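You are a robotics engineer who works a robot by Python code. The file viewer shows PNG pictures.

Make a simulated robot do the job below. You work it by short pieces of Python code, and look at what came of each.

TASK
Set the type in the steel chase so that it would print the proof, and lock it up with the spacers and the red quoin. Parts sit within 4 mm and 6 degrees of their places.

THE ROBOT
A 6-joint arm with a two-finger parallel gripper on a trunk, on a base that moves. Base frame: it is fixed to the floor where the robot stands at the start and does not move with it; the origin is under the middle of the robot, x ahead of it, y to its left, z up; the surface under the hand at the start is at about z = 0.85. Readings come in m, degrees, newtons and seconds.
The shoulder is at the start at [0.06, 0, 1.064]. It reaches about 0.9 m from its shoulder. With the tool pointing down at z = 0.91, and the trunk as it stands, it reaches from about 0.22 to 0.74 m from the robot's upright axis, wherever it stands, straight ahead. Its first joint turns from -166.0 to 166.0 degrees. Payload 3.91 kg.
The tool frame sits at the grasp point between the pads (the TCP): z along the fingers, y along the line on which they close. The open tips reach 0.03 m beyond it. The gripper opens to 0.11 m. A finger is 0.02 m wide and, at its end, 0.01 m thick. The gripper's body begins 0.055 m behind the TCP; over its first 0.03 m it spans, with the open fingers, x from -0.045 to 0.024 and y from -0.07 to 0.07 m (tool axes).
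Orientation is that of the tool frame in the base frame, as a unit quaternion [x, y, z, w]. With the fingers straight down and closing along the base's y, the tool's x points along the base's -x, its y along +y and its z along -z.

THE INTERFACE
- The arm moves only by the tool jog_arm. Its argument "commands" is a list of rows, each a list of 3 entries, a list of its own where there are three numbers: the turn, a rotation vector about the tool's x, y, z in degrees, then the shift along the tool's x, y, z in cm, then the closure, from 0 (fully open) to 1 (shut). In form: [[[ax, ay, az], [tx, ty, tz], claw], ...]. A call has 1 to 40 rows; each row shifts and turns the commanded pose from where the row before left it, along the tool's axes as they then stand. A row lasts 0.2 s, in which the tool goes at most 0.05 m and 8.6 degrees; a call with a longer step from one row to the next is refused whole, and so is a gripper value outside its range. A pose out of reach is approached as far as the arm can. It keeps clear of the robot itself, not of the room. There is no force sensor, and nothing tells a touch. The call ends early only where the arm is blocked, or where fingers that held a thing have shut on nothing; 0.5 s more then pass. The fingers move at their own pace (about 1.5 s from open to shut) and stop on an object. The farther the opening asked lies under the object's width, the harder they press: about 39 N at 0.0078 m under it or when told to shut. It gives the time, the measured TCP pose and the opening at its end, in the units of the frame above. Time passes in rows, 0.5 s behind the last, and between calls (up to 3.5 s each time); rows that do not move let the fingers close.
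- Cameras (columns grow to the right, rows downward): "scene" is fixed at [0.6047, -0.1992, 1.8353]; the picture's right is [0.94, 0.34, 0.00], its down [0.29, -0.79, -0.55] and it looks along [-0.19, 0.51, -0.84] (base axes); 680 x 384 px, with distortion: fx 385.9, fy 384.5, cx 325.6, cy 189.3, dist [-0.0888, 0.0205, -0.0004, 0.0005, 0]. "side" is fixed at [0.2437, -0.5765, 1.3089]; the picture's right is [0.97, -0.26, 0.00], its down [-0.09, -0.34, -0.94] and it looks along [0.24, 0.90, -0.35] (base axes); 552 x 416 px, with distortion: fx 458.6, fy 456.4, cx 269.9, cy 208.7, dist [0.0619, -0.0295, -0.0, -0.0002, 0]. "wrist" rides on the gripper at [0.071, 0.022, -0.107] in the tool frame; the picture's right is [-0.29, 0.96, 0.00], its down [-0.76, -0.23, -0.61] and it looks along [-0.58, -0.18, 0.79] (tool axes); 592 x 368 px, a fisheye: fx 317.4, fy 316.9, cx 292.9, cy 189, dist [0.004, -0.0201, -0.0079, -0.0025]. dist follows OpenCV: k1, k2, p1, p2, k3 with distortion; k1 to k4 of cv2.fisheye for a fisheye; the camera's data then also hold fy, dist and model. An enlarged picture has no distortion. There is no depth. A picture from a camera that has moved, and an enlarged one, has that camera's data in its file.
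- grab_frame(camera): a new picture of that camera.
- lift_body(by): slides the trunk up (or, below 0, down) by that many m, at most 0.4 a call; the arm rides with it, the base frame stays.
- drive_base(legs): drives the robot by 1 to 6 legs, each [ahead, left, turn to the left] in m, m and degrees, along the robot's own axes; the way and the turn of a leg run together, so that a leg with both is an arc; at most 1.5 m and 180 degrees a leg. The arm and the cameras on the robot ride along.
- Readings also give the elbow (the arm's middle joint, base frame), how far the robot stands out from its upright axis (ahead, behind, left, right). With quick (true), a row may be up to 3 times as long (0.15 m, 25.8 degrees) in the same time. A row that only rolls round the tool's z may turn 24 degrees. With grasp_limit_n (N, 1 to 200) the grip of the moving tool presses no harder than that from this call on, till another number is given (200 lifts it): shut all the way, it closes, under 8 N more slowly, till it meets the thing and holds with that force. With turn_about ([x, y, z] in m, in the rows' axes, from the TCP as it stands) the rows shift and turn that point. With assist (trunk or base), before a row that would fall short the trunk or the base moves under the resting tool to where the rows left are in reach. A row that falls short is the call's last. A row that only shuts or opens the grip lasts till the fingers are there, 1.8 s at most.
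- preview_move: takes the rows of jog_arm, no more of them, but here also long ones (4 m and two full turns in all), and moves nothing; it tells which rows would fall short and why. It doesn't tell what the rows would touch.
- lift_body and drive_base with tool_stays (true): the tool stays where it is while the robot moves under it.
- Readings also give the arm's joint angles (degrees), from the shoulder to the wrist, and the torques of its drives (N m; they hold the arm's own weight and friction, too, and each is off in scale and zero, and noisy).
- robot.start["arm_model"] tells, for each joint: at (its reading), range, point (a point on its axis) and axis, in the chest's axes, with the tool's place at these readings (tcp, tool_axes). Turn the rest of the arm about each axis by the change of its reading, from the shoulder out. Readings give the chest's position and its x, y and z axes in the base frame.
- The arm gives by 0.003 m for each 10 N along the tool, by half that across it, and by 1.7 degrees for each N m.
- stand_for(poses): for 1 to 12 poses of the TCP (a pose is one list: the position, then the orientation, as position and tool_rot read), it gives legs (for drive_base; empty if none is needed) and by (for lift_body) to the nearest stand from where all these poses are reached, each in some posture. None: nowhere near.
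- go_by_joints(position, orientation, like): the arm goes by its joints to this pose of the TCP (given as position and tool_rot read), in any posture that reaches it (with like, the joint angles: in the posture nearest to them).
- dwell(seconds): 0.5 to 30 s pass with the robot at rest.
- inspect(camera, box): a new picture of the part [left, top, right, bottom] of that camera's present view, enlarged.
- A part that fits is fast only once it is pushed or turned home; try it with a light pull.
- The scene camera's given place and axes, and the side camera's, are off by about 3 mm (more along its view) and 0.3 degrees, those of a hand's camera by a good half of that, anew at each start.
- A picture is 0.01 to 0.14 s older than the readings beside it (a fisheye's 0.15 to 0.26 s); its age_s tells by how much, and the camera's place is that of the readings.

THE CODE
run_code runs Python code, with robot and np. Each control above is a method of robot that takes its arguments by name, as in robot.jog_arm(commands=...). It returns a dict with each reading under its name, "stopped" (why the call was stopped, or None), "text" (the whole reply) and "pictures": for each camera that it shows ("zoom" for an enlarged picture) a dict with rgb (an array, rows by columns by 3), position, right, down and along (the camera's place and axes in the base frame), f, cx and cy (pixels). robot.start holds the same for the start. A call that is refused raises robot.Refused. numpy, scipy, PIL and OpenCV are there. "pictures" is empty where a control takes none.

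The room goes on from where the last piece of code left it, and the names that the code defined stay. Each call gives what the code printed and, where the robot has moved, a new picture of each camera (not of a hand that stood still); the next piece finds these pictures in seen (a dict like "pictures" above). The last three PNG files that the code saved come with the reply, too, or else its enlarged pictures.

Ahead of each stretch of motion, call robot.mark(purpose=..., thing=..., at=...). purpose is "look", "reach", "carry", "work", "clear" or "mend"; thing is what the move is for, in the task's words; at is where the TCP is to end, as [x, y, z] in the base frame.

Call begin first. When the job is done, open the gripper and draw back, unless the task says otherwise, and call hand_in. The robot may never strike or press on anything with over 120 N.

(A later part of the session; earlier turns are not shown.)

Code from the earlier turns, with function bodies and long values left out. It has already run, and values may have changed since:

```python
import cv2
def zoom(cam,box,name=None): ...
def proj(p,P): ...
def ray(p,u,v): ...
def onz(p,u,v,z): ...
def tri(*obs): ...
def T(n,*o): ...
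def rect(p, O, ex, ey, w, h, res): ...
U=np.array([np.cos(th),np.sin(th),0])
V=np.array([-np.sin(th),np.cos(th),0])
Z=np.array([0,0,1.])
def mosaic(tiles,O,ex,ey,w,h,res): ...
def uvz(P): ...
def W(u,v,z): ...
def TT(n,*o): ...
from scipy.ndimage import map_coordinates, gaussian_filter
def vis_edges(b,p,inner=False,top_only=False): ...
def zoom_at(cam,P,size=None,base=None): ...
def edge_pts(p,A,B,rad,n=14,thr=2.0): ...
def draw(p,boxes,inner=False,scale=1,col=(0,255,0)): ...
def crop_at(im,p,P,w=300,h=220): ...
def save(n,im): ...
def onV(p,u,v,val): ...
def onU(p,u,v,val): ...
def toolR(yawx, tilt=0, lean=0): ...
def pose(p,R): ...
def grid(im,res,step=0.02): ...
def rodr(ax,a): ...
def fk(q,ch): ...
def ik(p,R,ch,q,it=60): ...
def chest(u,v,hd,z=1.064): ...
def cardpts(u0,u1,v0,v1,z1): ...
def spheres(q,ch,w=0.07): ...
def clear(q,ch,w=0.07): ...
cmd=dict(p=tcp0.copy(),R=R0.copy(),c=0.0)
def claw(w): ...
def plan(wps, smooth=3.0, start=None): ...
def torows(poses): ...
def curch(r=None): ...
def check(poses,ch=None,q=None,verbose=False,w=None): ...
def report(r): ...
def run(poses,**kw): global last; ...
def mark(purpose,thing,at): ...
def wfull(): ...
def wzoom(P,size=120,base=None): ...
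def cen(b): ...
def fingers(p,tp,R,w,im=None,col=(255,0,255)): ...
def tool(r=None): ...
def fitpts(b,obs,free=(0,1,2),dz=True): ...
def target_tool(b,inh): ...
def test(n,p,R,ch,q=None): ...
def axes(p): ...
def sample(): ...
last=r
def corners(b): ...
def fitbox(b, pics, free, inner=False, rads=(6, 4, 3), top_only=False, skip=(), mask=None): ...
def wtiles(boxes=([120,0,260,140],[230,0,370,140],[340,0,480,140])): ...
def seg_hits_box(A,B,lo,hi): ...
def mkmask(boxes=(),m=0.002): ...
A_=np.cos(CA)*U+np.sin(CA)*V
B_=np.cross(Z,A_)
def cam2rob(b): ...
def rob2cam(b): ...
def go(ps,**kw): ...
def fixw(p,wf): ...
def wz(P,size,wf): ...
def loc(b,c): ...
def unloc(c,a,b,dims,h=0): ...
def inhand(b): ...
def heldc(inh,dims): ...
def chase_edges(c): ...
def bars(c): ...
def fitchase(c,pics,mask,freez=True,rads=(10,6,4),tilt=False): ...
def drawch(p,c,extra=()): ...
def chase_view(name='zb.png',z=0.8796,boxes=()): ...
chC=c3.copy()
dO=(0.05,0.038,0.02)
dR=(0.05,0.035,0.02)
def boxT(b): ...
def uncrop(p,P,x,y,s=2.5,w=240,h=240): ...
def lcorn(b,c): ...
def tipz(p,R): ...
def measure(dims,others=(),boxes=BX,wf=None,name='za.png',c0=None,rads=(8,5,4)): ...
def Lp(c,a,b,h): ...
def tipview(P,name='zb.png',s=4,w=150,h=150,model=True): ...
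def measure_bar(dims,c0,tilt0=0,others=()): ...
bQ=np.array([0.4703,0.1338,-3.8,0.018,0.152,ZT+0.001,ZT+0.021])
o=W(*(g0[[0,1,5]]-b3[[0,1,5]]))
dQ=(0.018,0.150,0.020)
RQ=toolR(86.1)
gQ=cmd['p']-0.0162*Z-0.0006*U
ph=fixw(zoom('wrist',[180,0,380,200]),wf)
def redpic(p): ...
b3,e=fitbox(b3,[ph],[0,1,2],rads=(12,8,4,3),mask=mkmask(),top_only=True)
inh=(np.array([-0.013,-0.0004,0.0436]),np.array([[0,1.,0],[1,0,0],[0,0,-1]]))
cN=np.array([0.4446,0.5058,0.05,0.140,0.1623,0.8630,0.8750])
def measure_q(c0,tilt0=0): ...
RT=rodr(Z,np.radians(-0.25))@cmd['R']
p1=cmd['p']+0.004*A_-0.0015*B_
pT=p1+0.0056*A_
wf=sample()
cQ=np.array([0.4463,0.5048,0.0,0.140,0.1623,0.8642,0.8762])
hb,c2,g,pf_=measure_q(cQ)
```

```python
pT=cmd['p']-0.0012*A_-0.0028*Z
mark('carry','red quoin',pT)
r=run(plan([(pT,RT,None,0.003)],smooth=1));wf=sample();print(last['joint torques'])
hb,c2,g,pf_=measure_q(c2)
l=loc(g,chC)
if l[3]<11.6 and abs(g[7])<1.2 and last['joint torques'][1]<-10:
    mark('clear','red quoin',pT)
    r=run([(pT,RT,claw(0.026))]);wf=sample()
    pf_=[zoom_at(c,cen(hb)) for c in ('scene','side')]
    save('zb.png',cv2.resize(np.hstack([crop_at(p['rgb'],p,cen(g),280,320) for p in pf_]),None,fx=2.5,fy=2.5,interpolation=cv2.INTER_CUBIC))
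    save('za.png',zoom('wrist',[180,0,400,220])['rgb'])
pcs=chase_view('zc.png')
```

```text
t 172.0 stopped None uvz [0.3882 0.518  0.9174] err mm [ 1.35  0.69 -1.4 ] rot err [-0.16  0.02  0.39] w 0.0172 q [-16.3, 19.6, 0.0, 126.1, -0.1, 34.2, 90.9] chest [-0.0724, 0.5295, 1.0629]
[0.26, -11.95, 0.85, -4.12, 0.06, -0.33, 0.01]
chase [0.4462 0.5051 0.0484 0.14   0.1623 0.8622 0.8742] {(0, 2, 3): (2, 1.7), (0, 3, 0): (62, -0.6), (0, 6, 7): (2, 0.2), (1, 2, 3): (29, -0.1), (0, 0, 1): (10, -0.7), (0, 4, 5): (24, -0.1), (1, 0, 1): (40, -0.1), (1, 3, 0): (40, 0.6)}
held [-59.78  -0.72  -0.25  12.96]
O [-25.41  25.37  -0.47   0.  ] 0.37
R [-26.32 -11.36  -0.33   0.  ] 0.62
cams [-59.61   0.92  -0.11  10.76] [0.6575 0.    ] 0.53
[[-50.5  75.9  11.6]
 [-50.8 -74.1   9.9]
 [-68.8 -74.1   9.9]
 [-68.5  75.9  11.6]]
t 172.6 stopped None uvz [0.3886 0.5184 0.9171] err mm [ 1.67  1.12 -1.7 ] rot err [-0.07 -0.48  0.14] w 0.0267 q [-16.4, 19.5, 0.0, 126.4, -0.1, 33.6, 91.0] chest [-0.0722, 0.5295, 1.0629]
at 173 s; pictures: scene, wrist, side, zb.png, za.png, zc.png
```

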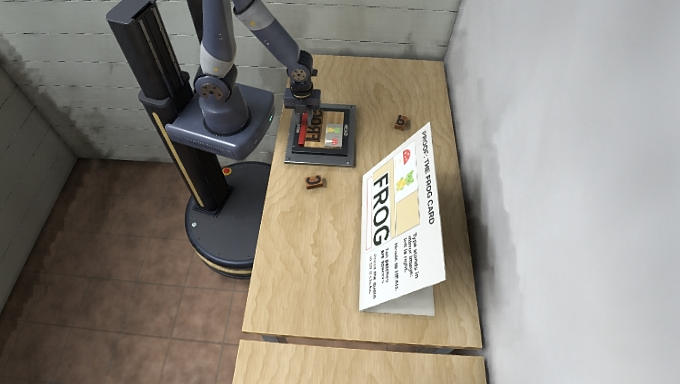

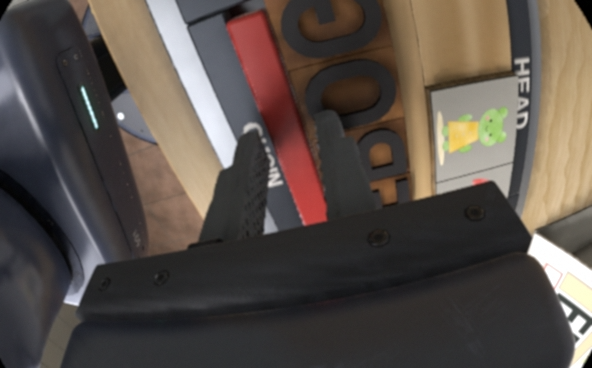

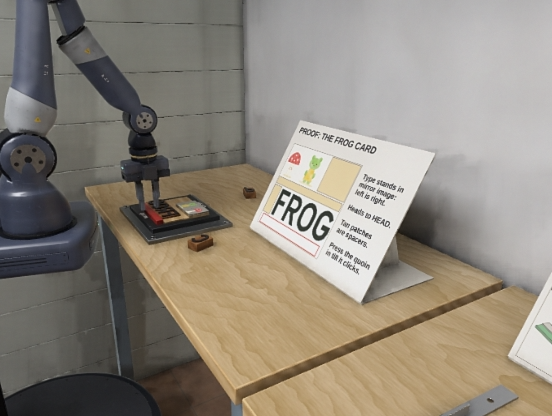

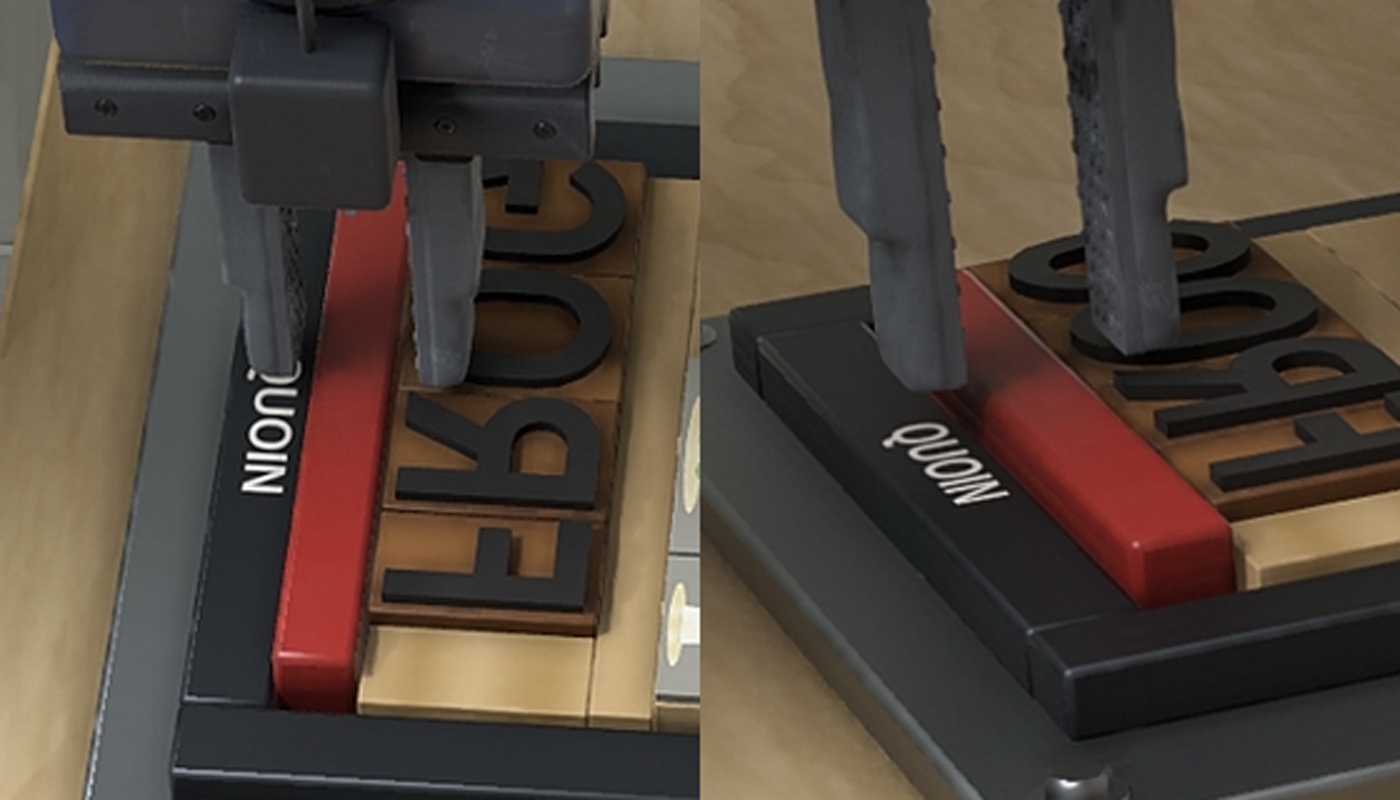

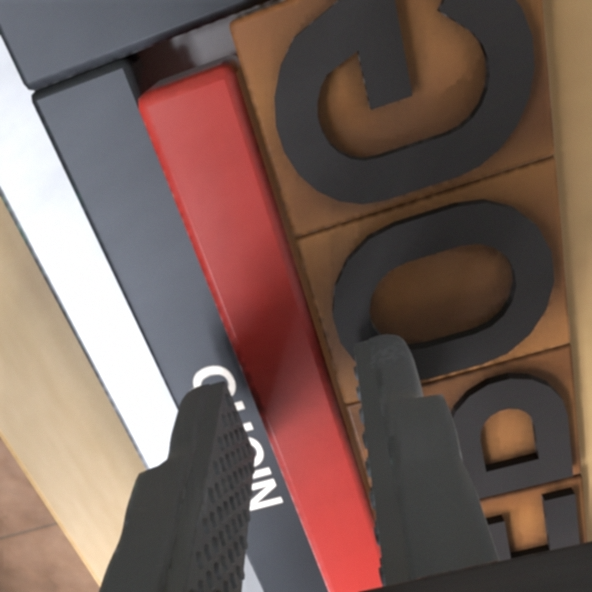

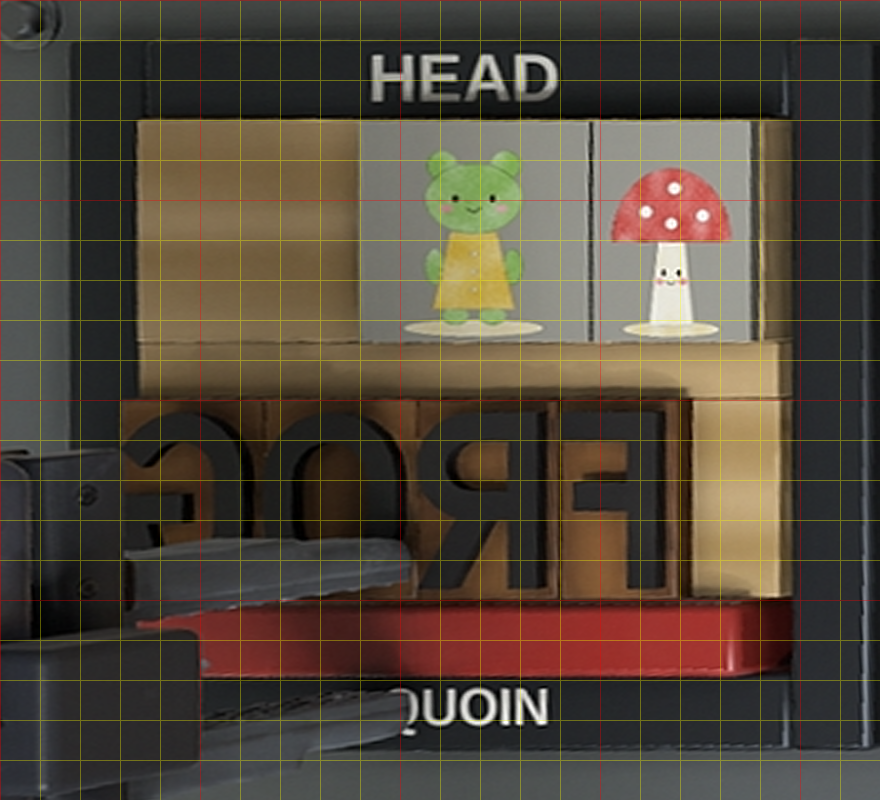

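```python
def qfit(h0=1):
    pf_=[zoom_at(c,Lp(chC,-60,0,15)) for c in ('scene','side')]
    g,e=fitbox(np.r_[unloc(chC,-60,0,dQ,h0),0,0],pf_,[0,1,2,7,'z'],rads=(4,3,2),mask=mkmask(),top_only=True);print('quoin',loc(g,chC),g[7:],e)
    return g,pf_
g,pq0=qfit()
p0=cmd['p'].copy();p1=p0-0.0038*A_-0.013*B_+0.002*Z
pD=p1-0.0065*Z-0.009*Z
mark('work','red quoin',pD)
r=run(plan([(p0+0.002*Z-0.001*A_,RT,claw(0.018),0.004),(p1,RT,1.0,0.006)],smooth=1)+[(p1,RT,1.0)]);print(last['joint torques'])
pcs=chase_view('zc.png',z=0.8596+0.026)
tipview(Lp(cN,-60,0,22),model=False)
```

```text
quoin [-60.37   1.17  -0.04  -0.25] [0.0332 0.    ] 0.2
t 173.8 stopped None uvz [0.3831 0.5042 0.9182] err mm [-0.11 -0.1  -2.6 ] rot err [-0.02 -0.16  0.14] w 0.0 q [-13.3, 18.9, 0.0, 126.7, -0.1, 34.3, 87.9] chest [-0.0722, 0.5294, 1.0629]
[-0.56, -11.07, 1.02, -3.46, -0.15, 0.06, -0.02]
at 174 s; pictures: scene, wrist, side, zc.png, zb.png
```

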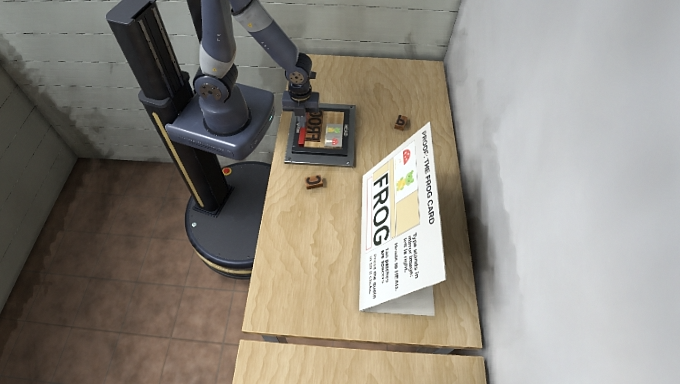

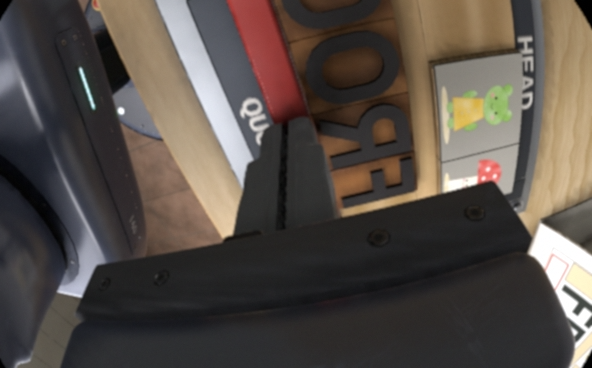

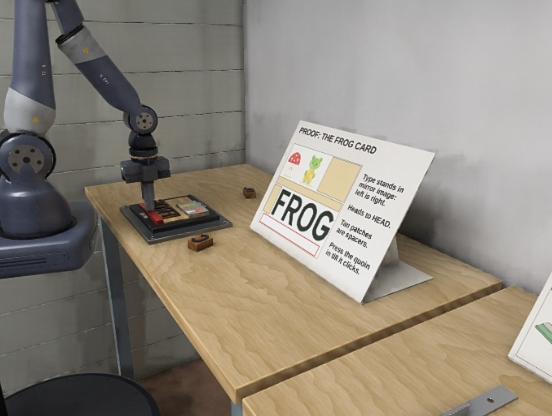

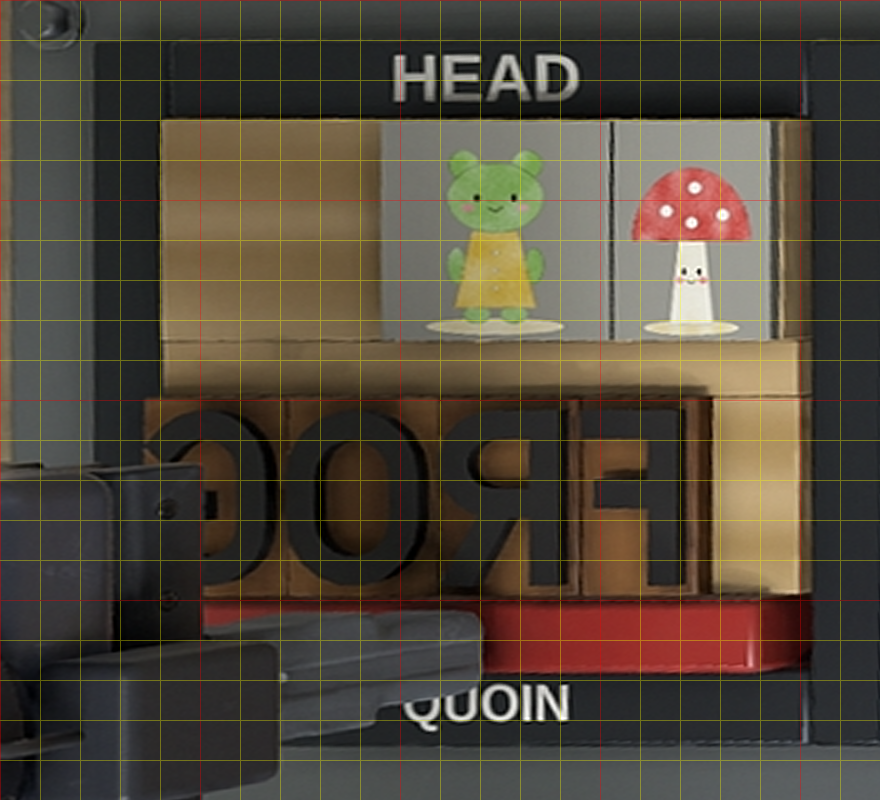

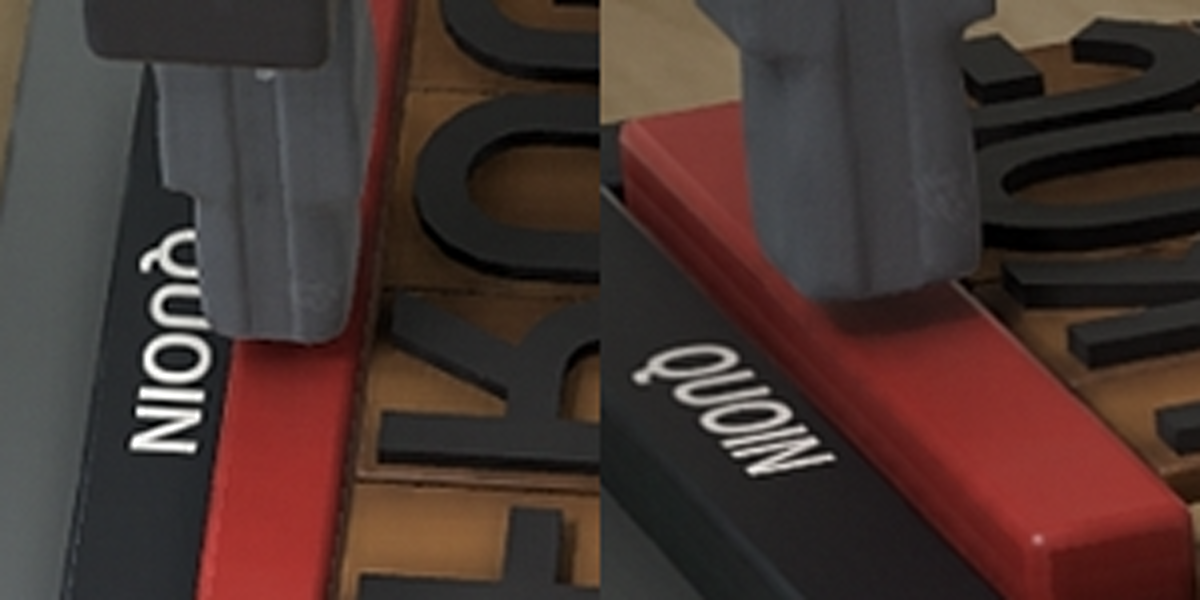

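```python
p1=cmd['p'].copy();pD=p1-0.0158*Z
r=run(plan([(p1-0.004*Z,RT,None,0.004),(pD,RT,None,0.003)],smooth=1)+[(pD,RT,1.0)]*2);print(last['joint torques']);print(r['text'])
g,pq1=qfit(0)
tipview(Lp(cN,-60,-30,18),model=False)
pcs=chase_view('zc.png')
```

```text
t 175.5 stopped None uvz [0.3837 0.5053 0.9133] err mm [0.52 1.07 8.3 ] rot err [-0.02 -0.16  0.14] w 0.0 q [-13.4, 20.3, 0.0, 126.8, 0.0, 32.8, 87.9] chest [-0.0751, 0.5294, 1.0647]
[-0.03, -2.78, 0.71, -0.15, -0.29, -0.47, -0.1]
clock: 175.5
position: [0.2347, 0.5895, 0.9133]
tool_rot: [0.606, 0.796, 0.001, 0.001]
gripper_width: 0.0
joint angles: [-13.4, 20.3, 0.0, 126.8, 0.0, 32.8, 87.9]
joint torques: [-0.03, -2.78, 0.71, -0.15, -0.29, -0.47, -0.1]
elbow: [0.0795, 0.5499, 1.4181]
joints allow a turn about the tool's z of: [80.0, -260.0]
trunk travel left (down, up): [-0.504, 0.086]
robot x, y, heading: [-0.0721, 0.5306, 0.2]
stands out: [0.368, 0.296, 0.296, 0.296]
chest position: [-0.0751, 0.5294, 1.0647]
chest axes: [[1.0, 0.0, 0.0008], [0.0, 1.0, -0.0005], [-0.0008, 0.0005, 1.0]]
quoin [-59.24  -0.78  -0.9   -3.54] [-2.0464  0.    ] 0.27
at 176 s; pictures: scene, wrist, side, zb.png, zc.png
```

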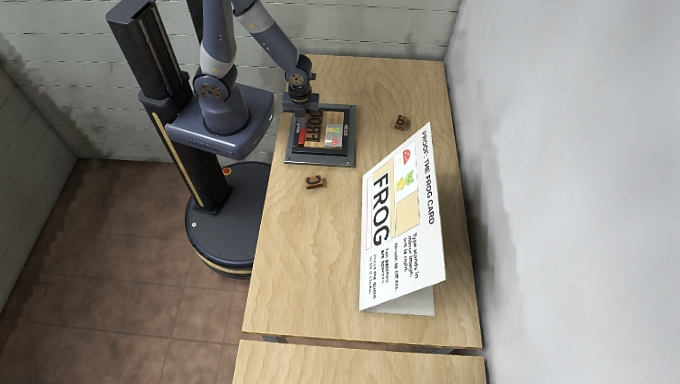

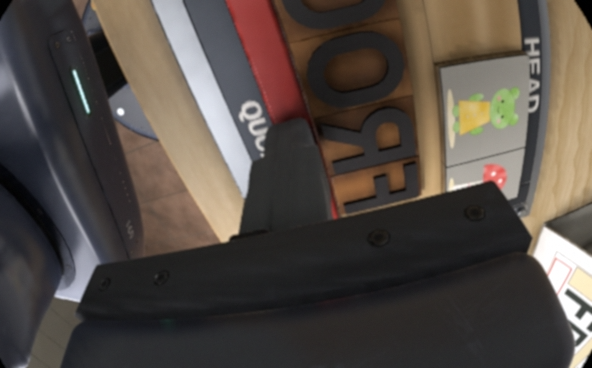

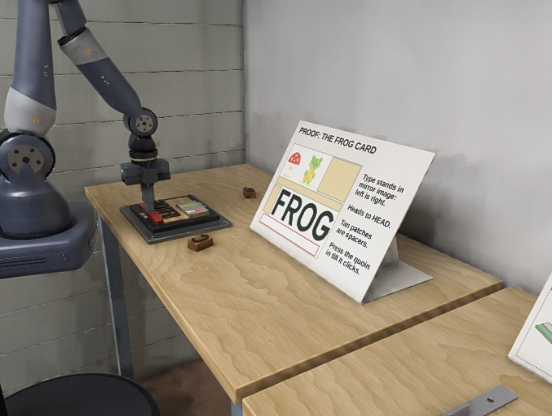

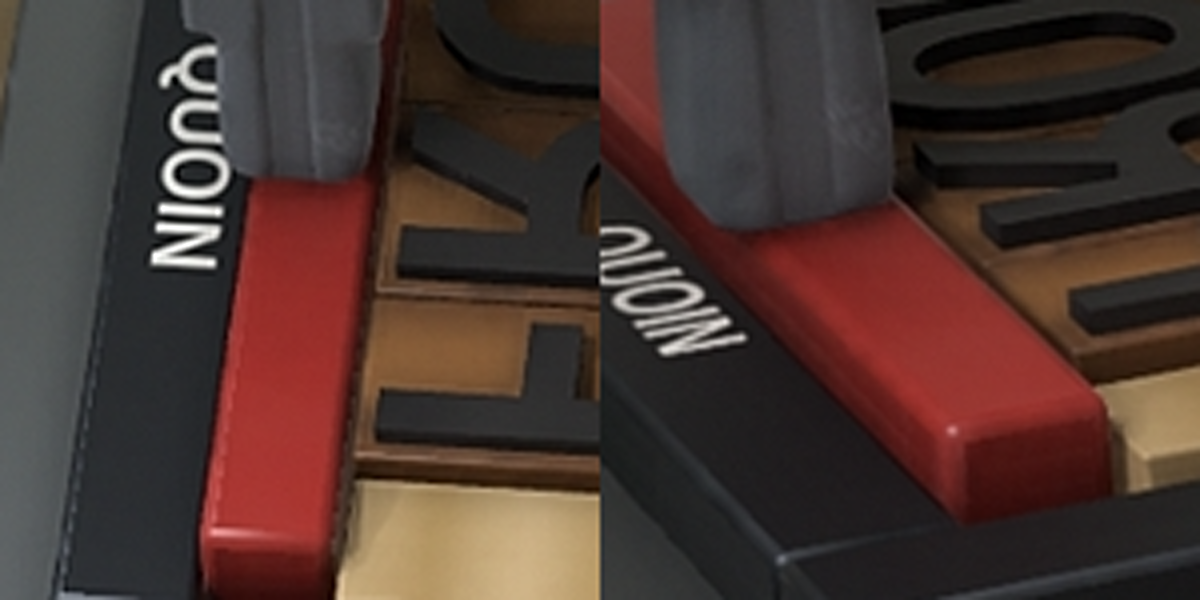

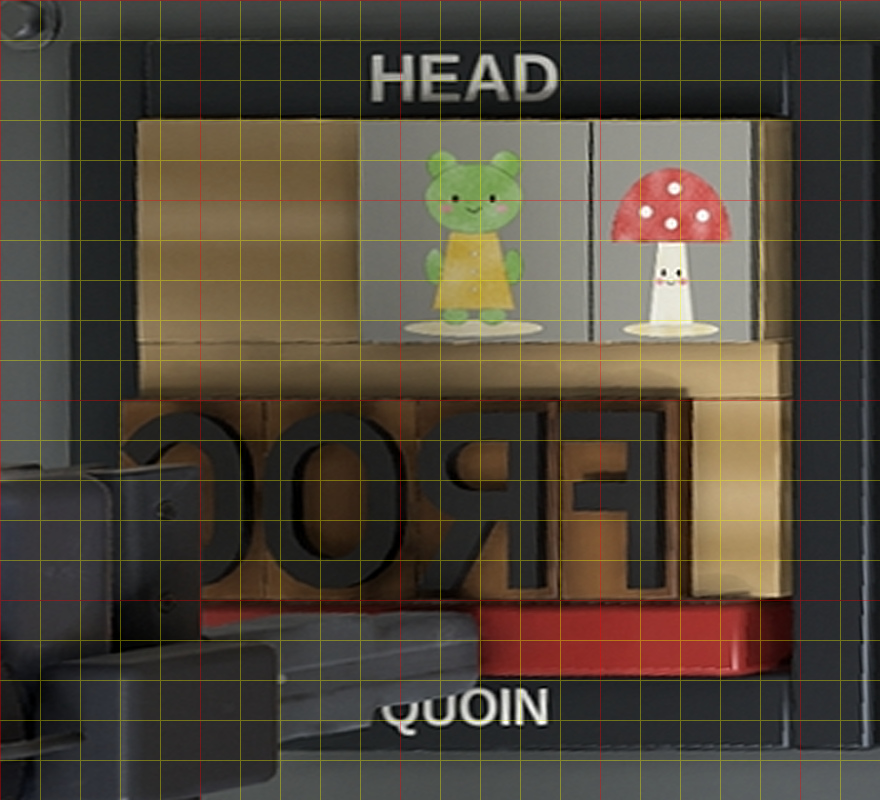

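```python
pU=p1+0.002*Z;pE=p1+0.0028*A_-0.0725*B_+0.001*Z
mark('work','red quoin',pE-0.010*Z)
r=go(plan([(pU,RT,None,0.007),(pE+0.001*Z,RT,claw(0.027),0.02),(pE-0.004*Z,RT,None,0.005)],smooth=1.5));wf=sample();print(last['joint torques'])
g,pq2=qfit(0)
tipview(Lp(cN,-60,-70,18))
pcs=chase_view('zc.png')
save('za.png',zoom('wrist',[180,20,420,260])['rgb'])
```

```text
9 rows; ik err 0.0 qmin [-13.  19.   0. 124.  -0.  31.  73.] qmax [  2.  22.   0. 127.   0.  36.  88.] dq 4.0 {'card': (0.184, 'fing', 8), 'card2': (0.756, 'box', 7), 'wall': (0.456, 'body', 6), 'table': (0.084, 'body', 0)}
t 177.8 stopped None uvz [0.3869 0.4317 0.917 ] err mm [ 0.52 -0.09 -0.8 ] rot err [-0.23 -0.46  0.3 ] w 0.0282 q [2.0, 21.0, 0.0, 124.3, -0.1, 34.2, 72.6] chest [-0.0726, 0.5287, 1.0645]
[-0.96, -13.01, 1.0, -2.81, -0.12, 0.03, -0.02]
quoin [-61.93  -0.6    1.31   0.58] [0.9954 0.    ] 0.21
at 178 s; pictures: scene, wrist, side, zb.png, zc.png, za.png
```

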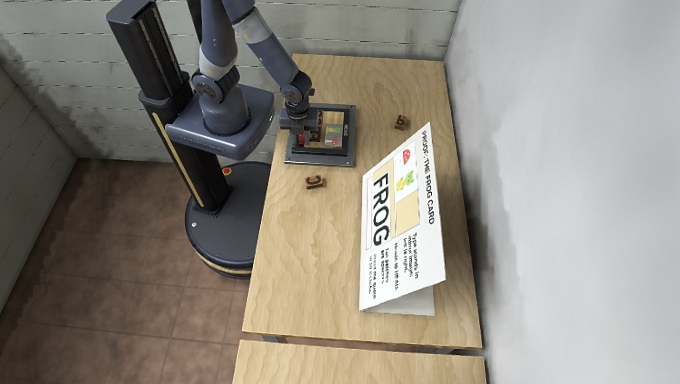

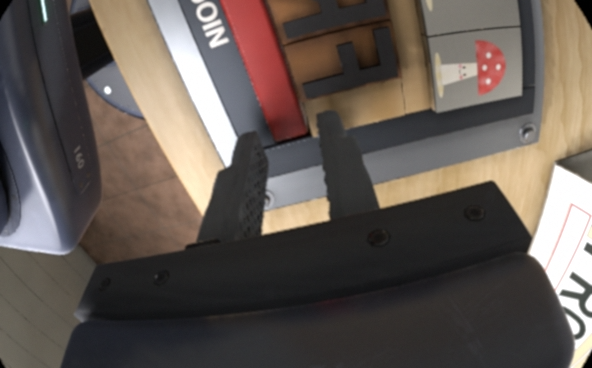

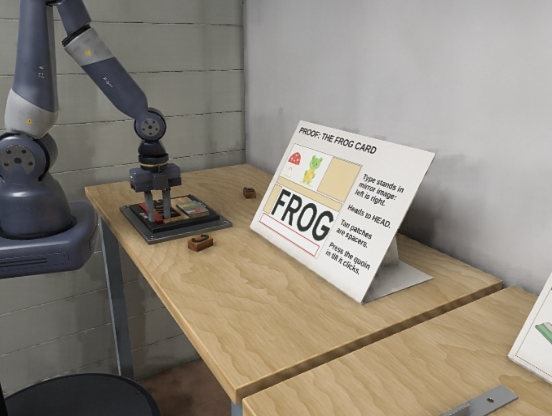

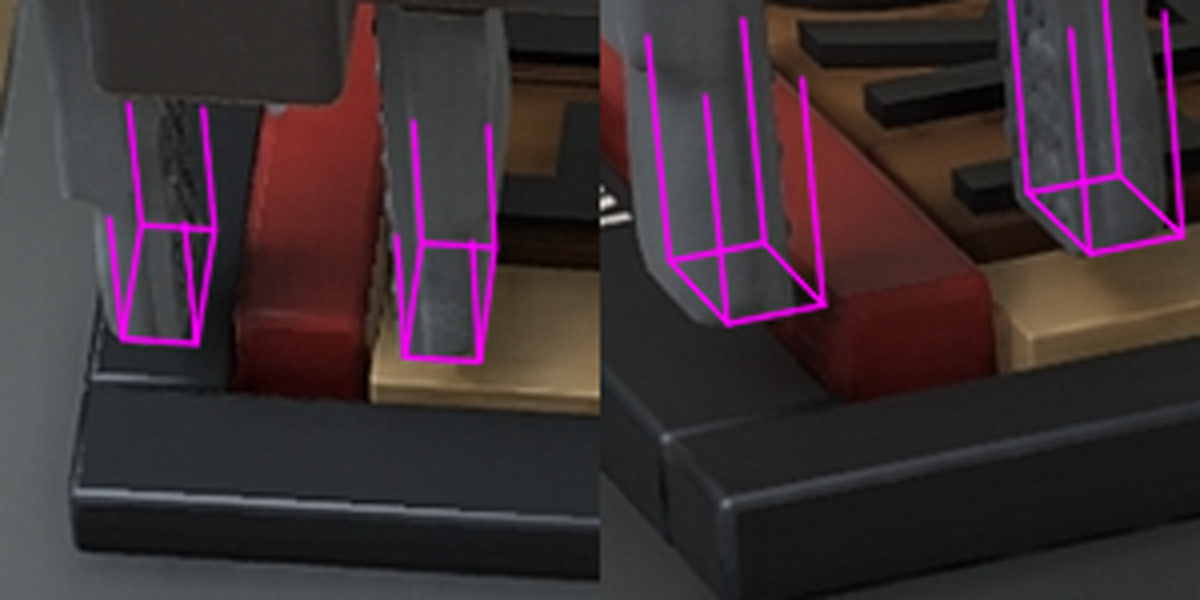

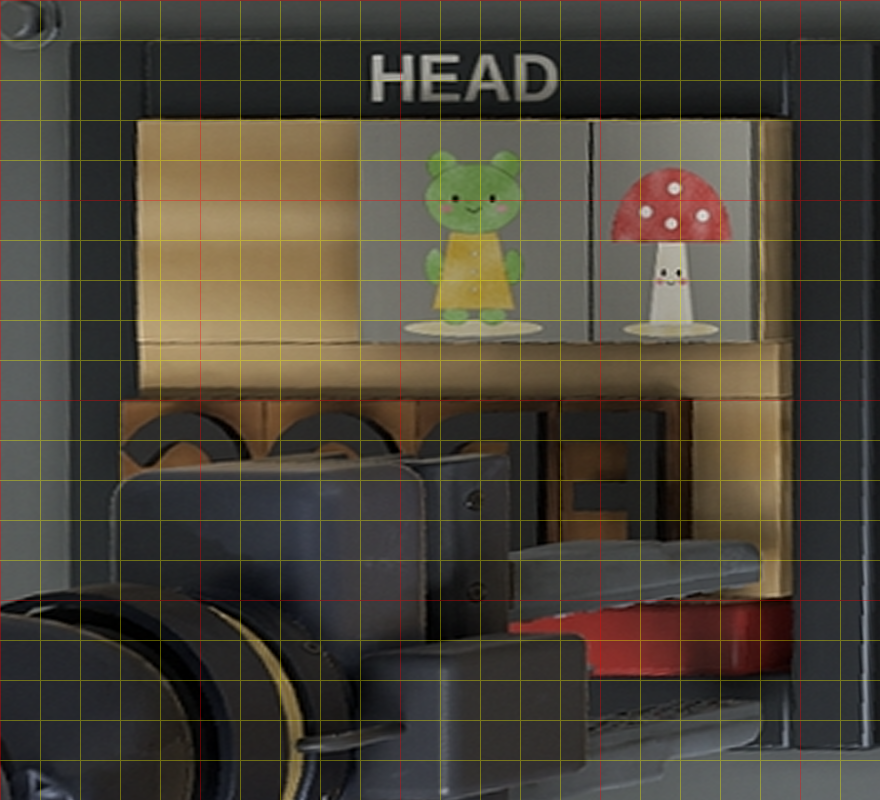

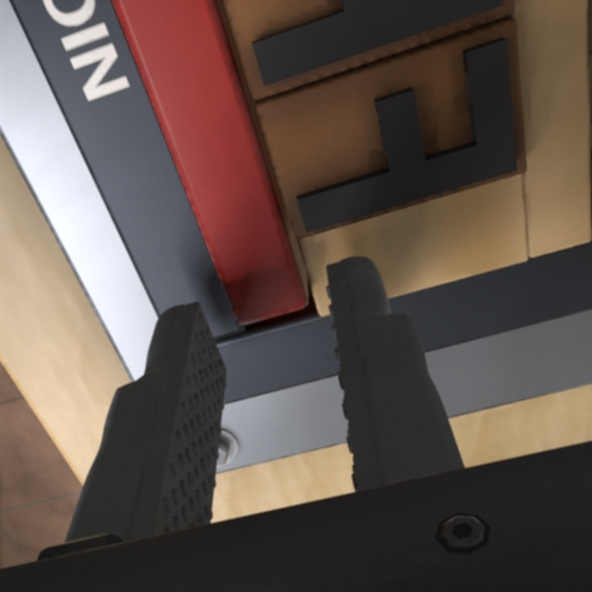

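```python
tipview(Lp(cN,-60,-70,18),name='za.png',model=False)
wf=wfull(); save('zb.png',wf['rgb'])
print(wf['rgb'].shape)
```

```text
(368, 592, 3)
at 178 s; pictures: za.png, zb.png
```

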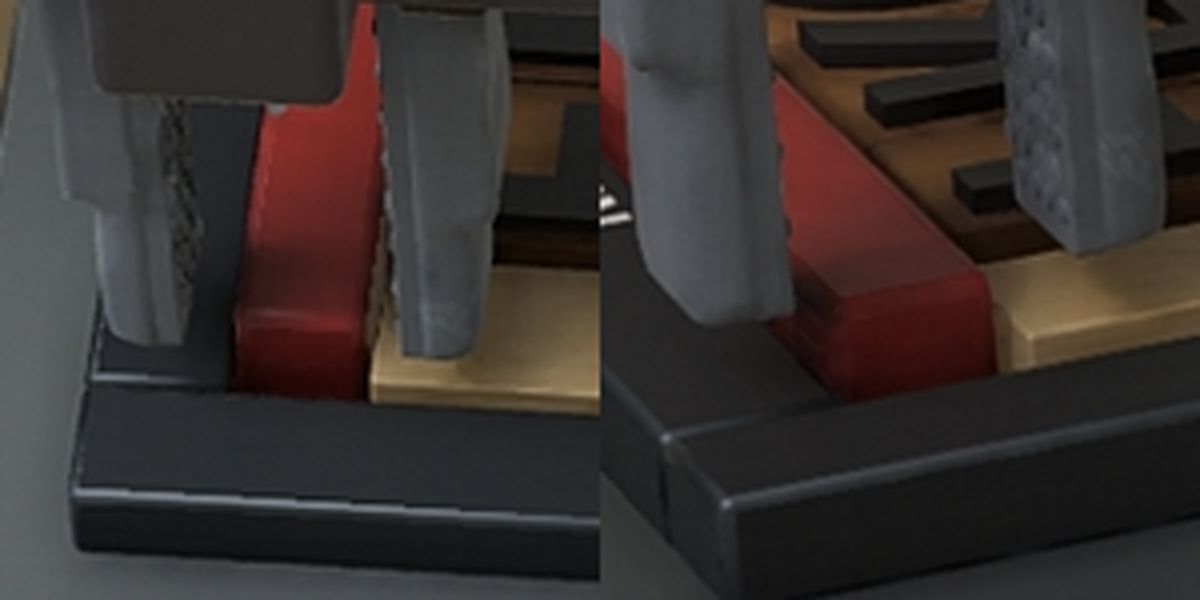

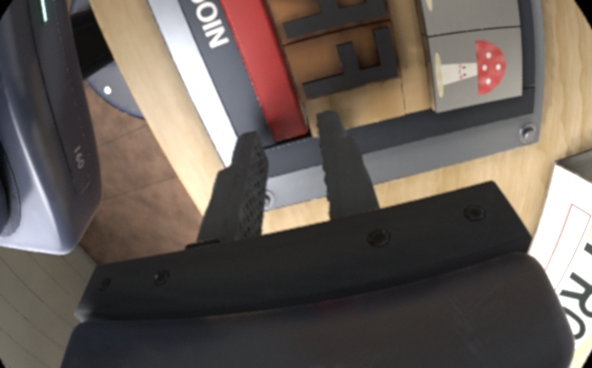

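```python
p0=cmd['p'].copy()
pg=p0+0.0012*A_-0.0065*Z
mark('work','red quoin',pg)
run([(p0+0.0012*A_-0.003*Z,cmd['R'],cmd['c']),(p0+0.0012*A_-0.0055*Z,cmd['R'],cmd['c']),(pg,cmd['R'],cmd['c'])])
print(last['position'],last['joint torques'])
tipview(Lp(cN,-60,-70,18),name='za.png',model=False)
```

```text
t 178.8 stopped None uvz [0.3875 0.4319 0.9103] err mm [-0.09  0.15 -1.  ] rot err [-0.23 -0.46  0.3 ] w 0.0282 q [1.9, 22.4, 0.0, 124.4, -0.1, 32.7, 72.7] chest [-0.0726, 0.5287, 1.0645]
[0.258, 0.5198, 0.9103] [0.1, -12.43, 0.79, -2.99, 0.05, -0.04, -0.04]
at 179 s; pictures: scene, wrist, side, za.png
```

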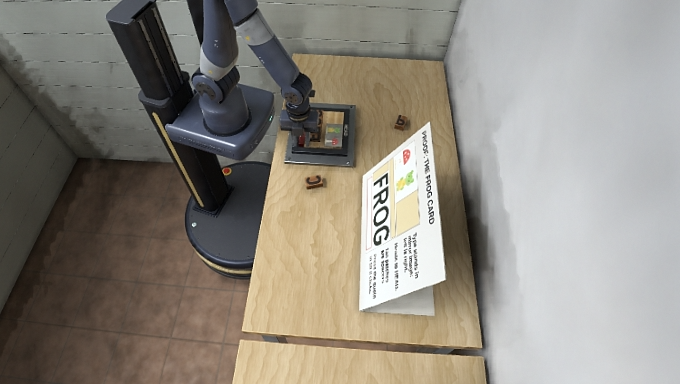

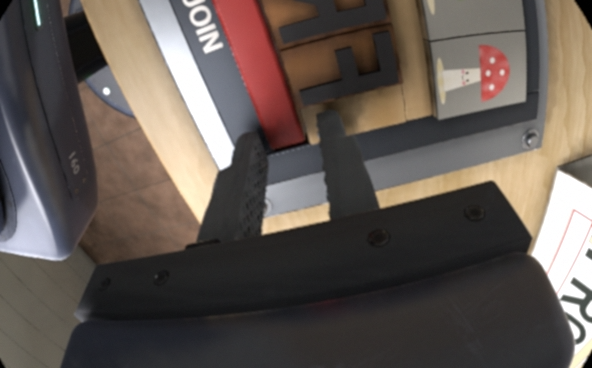

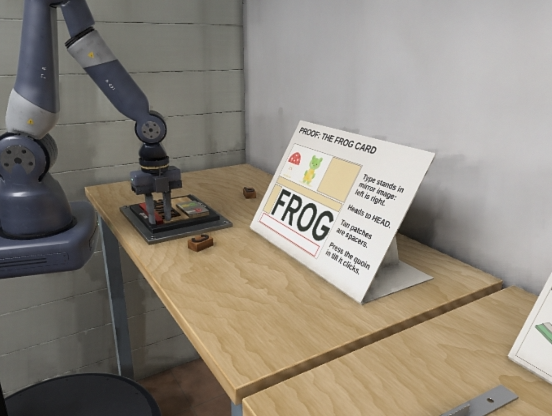

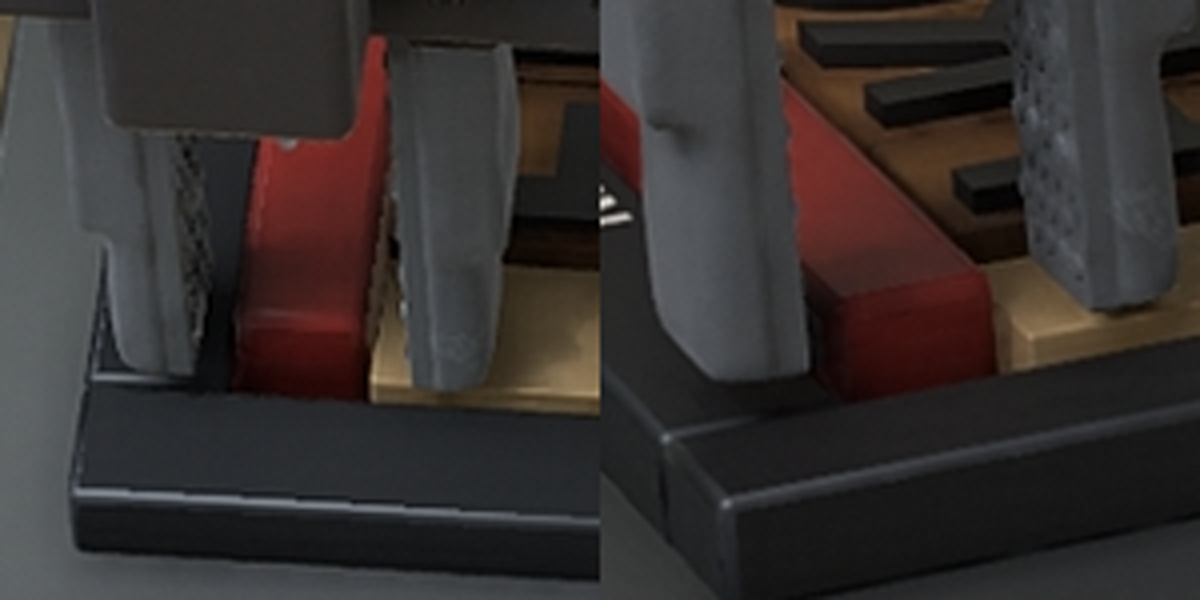

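```python
pg2=cmd['p']+0.0006*Z
run([(pg2,cmd['R'],cmd['c']),(pg2,cmd['R'],1.0)],grasp_limit_n=10)
print(last['position'],last['joint torques'],last['gripper_width'])
tipview(Lp(cN,-60,-70,18),name='za.png',model=False)
before=[zoom_at(c,Lp(cN,-60,-70,18)) for c in ('scene','side')]
```

```text
t 180.1 stopped None uvz [0.3883 0.4314 0.9101] err mm [ 0.69 -0.38 -1.8 ] rot err [-0.34 -0.12  0.07] w 0.0176 q [1.7, 22.4, 0.0, 124.1, -0.5, 33.4, 73.5] chest [-0.0727, 0.5285, 1.0645]
[0.2589, 0.5195, 0.9101] [-0.73, -13.46, 0.89, -3.56, 0.36, -0.23, 0.0] 0.0176
at 180 s; pictures: scene, wrist, side, za.png
```

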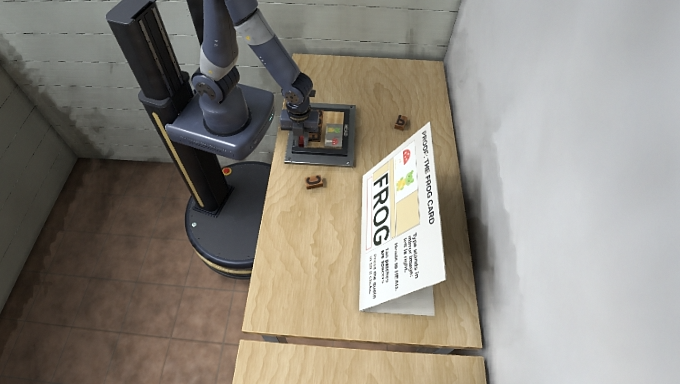

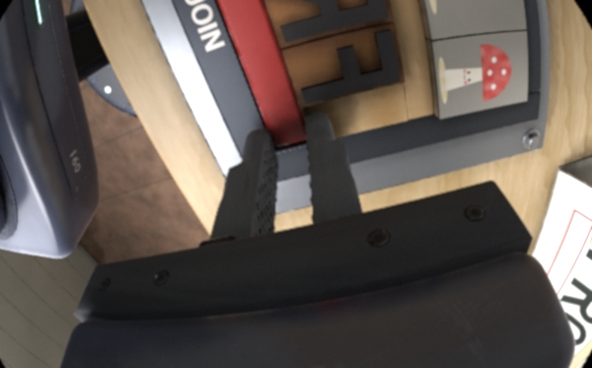

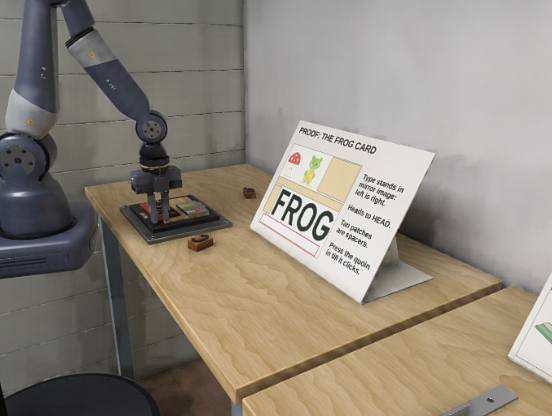

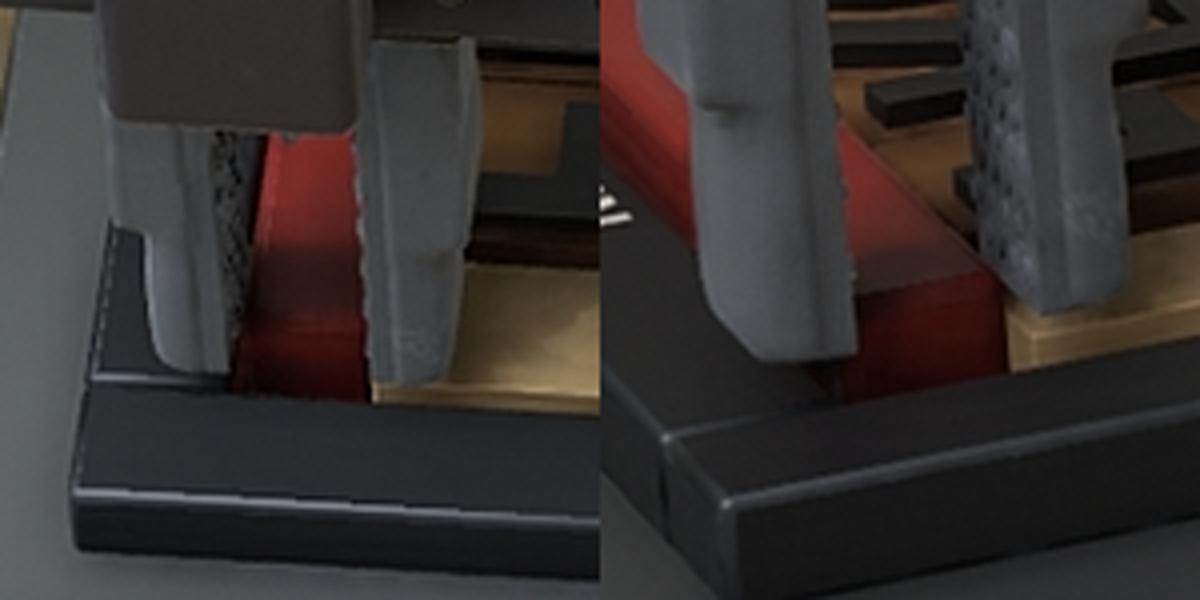

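```python
pu=cmd['p']+0.0022*Z
run([(cmd['p']+0.0011*Z,cmd['R'],1.0),(pu,cmd['R'],1.0)])
print(last['position'],last['joint torques'],last['gripper_width'])
tipview(Lp(cN,-60,-70,18),name='za.png',model=False)
after=[zoom_at(c,Lp(cN,-60,-70,18)) for c in ('scene','side')]
save('zb.png',np.vstack([np.hstack([before[1]['rgb'],after[1]['rgb']])]))
```

```text
t 180.7 stopped None uvz [0.388  0.4309 0.9102] err mm [ 0.34 -0.9  -3.9 ] rot err [-0.39  0.14 -0.19] w 0.0176 q [1.6, 22.2, 0.0, 124.1, -0.6, 33.6, 73.6] chest [-0.0726, 0.5286, 1.0644]
[0.2587, 0.5189, 0.9102] [-0.84, -13.66, 0.89, -4.37, 0.55, -0.43, -0.04] 0.0176
at 181 s; pictures: scene, wrist, side, za.png, zb.png
```

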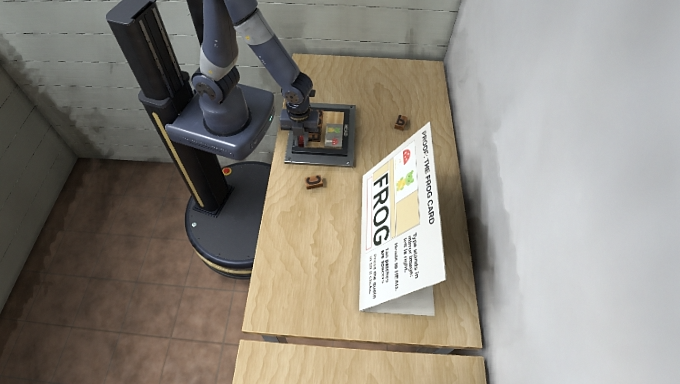

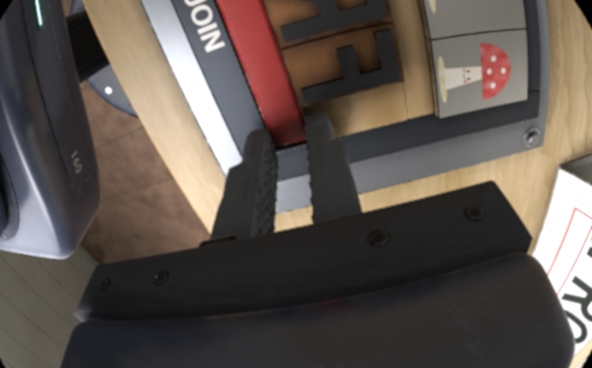

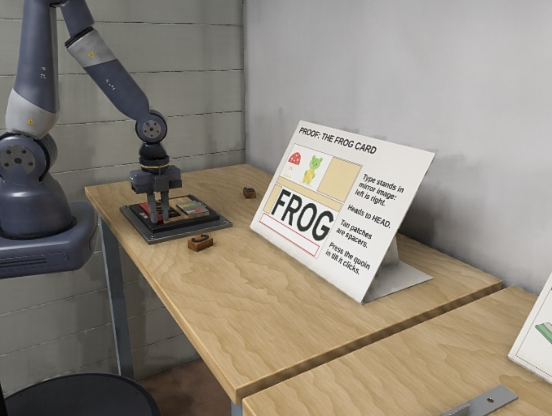

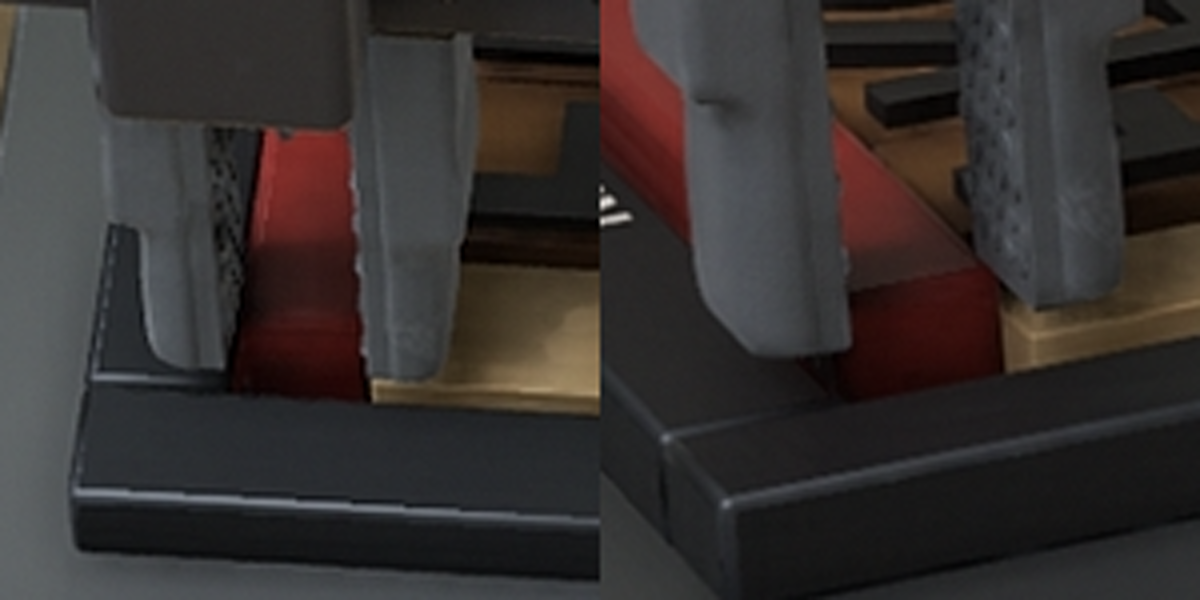

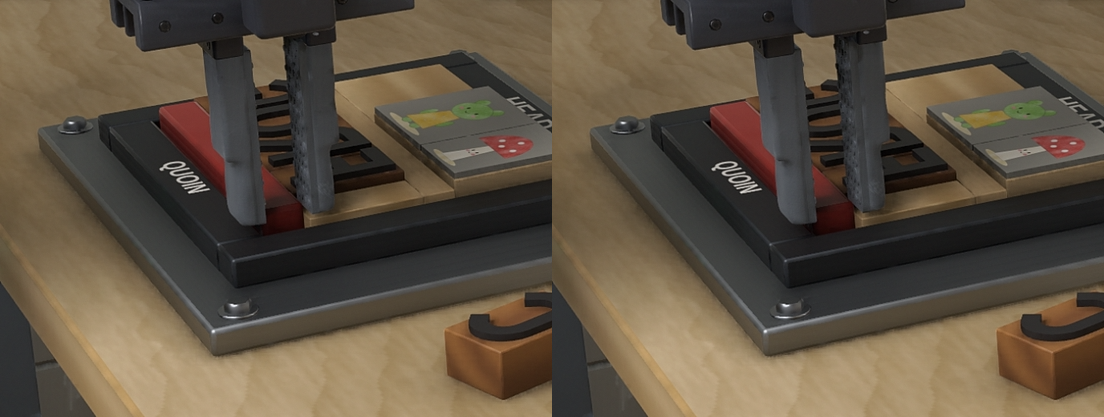

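```python
run([(cmd['p']+0.0015*Z,cmd['R'],1.0)])
print(last['position'],last['joint torques'],last['gripper_width'])
tipview(Lp(cN,-60,-70,18),name='za.png',model=False)
after2=[zoom_at(c,Lp(cN,-60,-70,18)) for c in ('scene','side')]
save('zb.png',np.vstack([np.hstack([before[1]['rgb'],after2[1]['rgb']])]))
```

```text
t 181.4 stopped None uvz [0.3891 0.4322 0.9141] err mm [ 1.44  0.45 -1.5 ] rot err [-0.37 -0.28 -0.03] w 0.0149 q [1.9, 21.6, 0.0, 124.2, -0.3, 33.8, 73.1] chest [-0.0726, 0.5287, 1.0646]
[0.2594, 0.5205, 0.9141] [0.06, -11.52, 0.96, -3.15, 0.12, -0.03, -0.08] 0.0149
at 182 s; pictures: scene, wrist, side, za.png, zb.png
```

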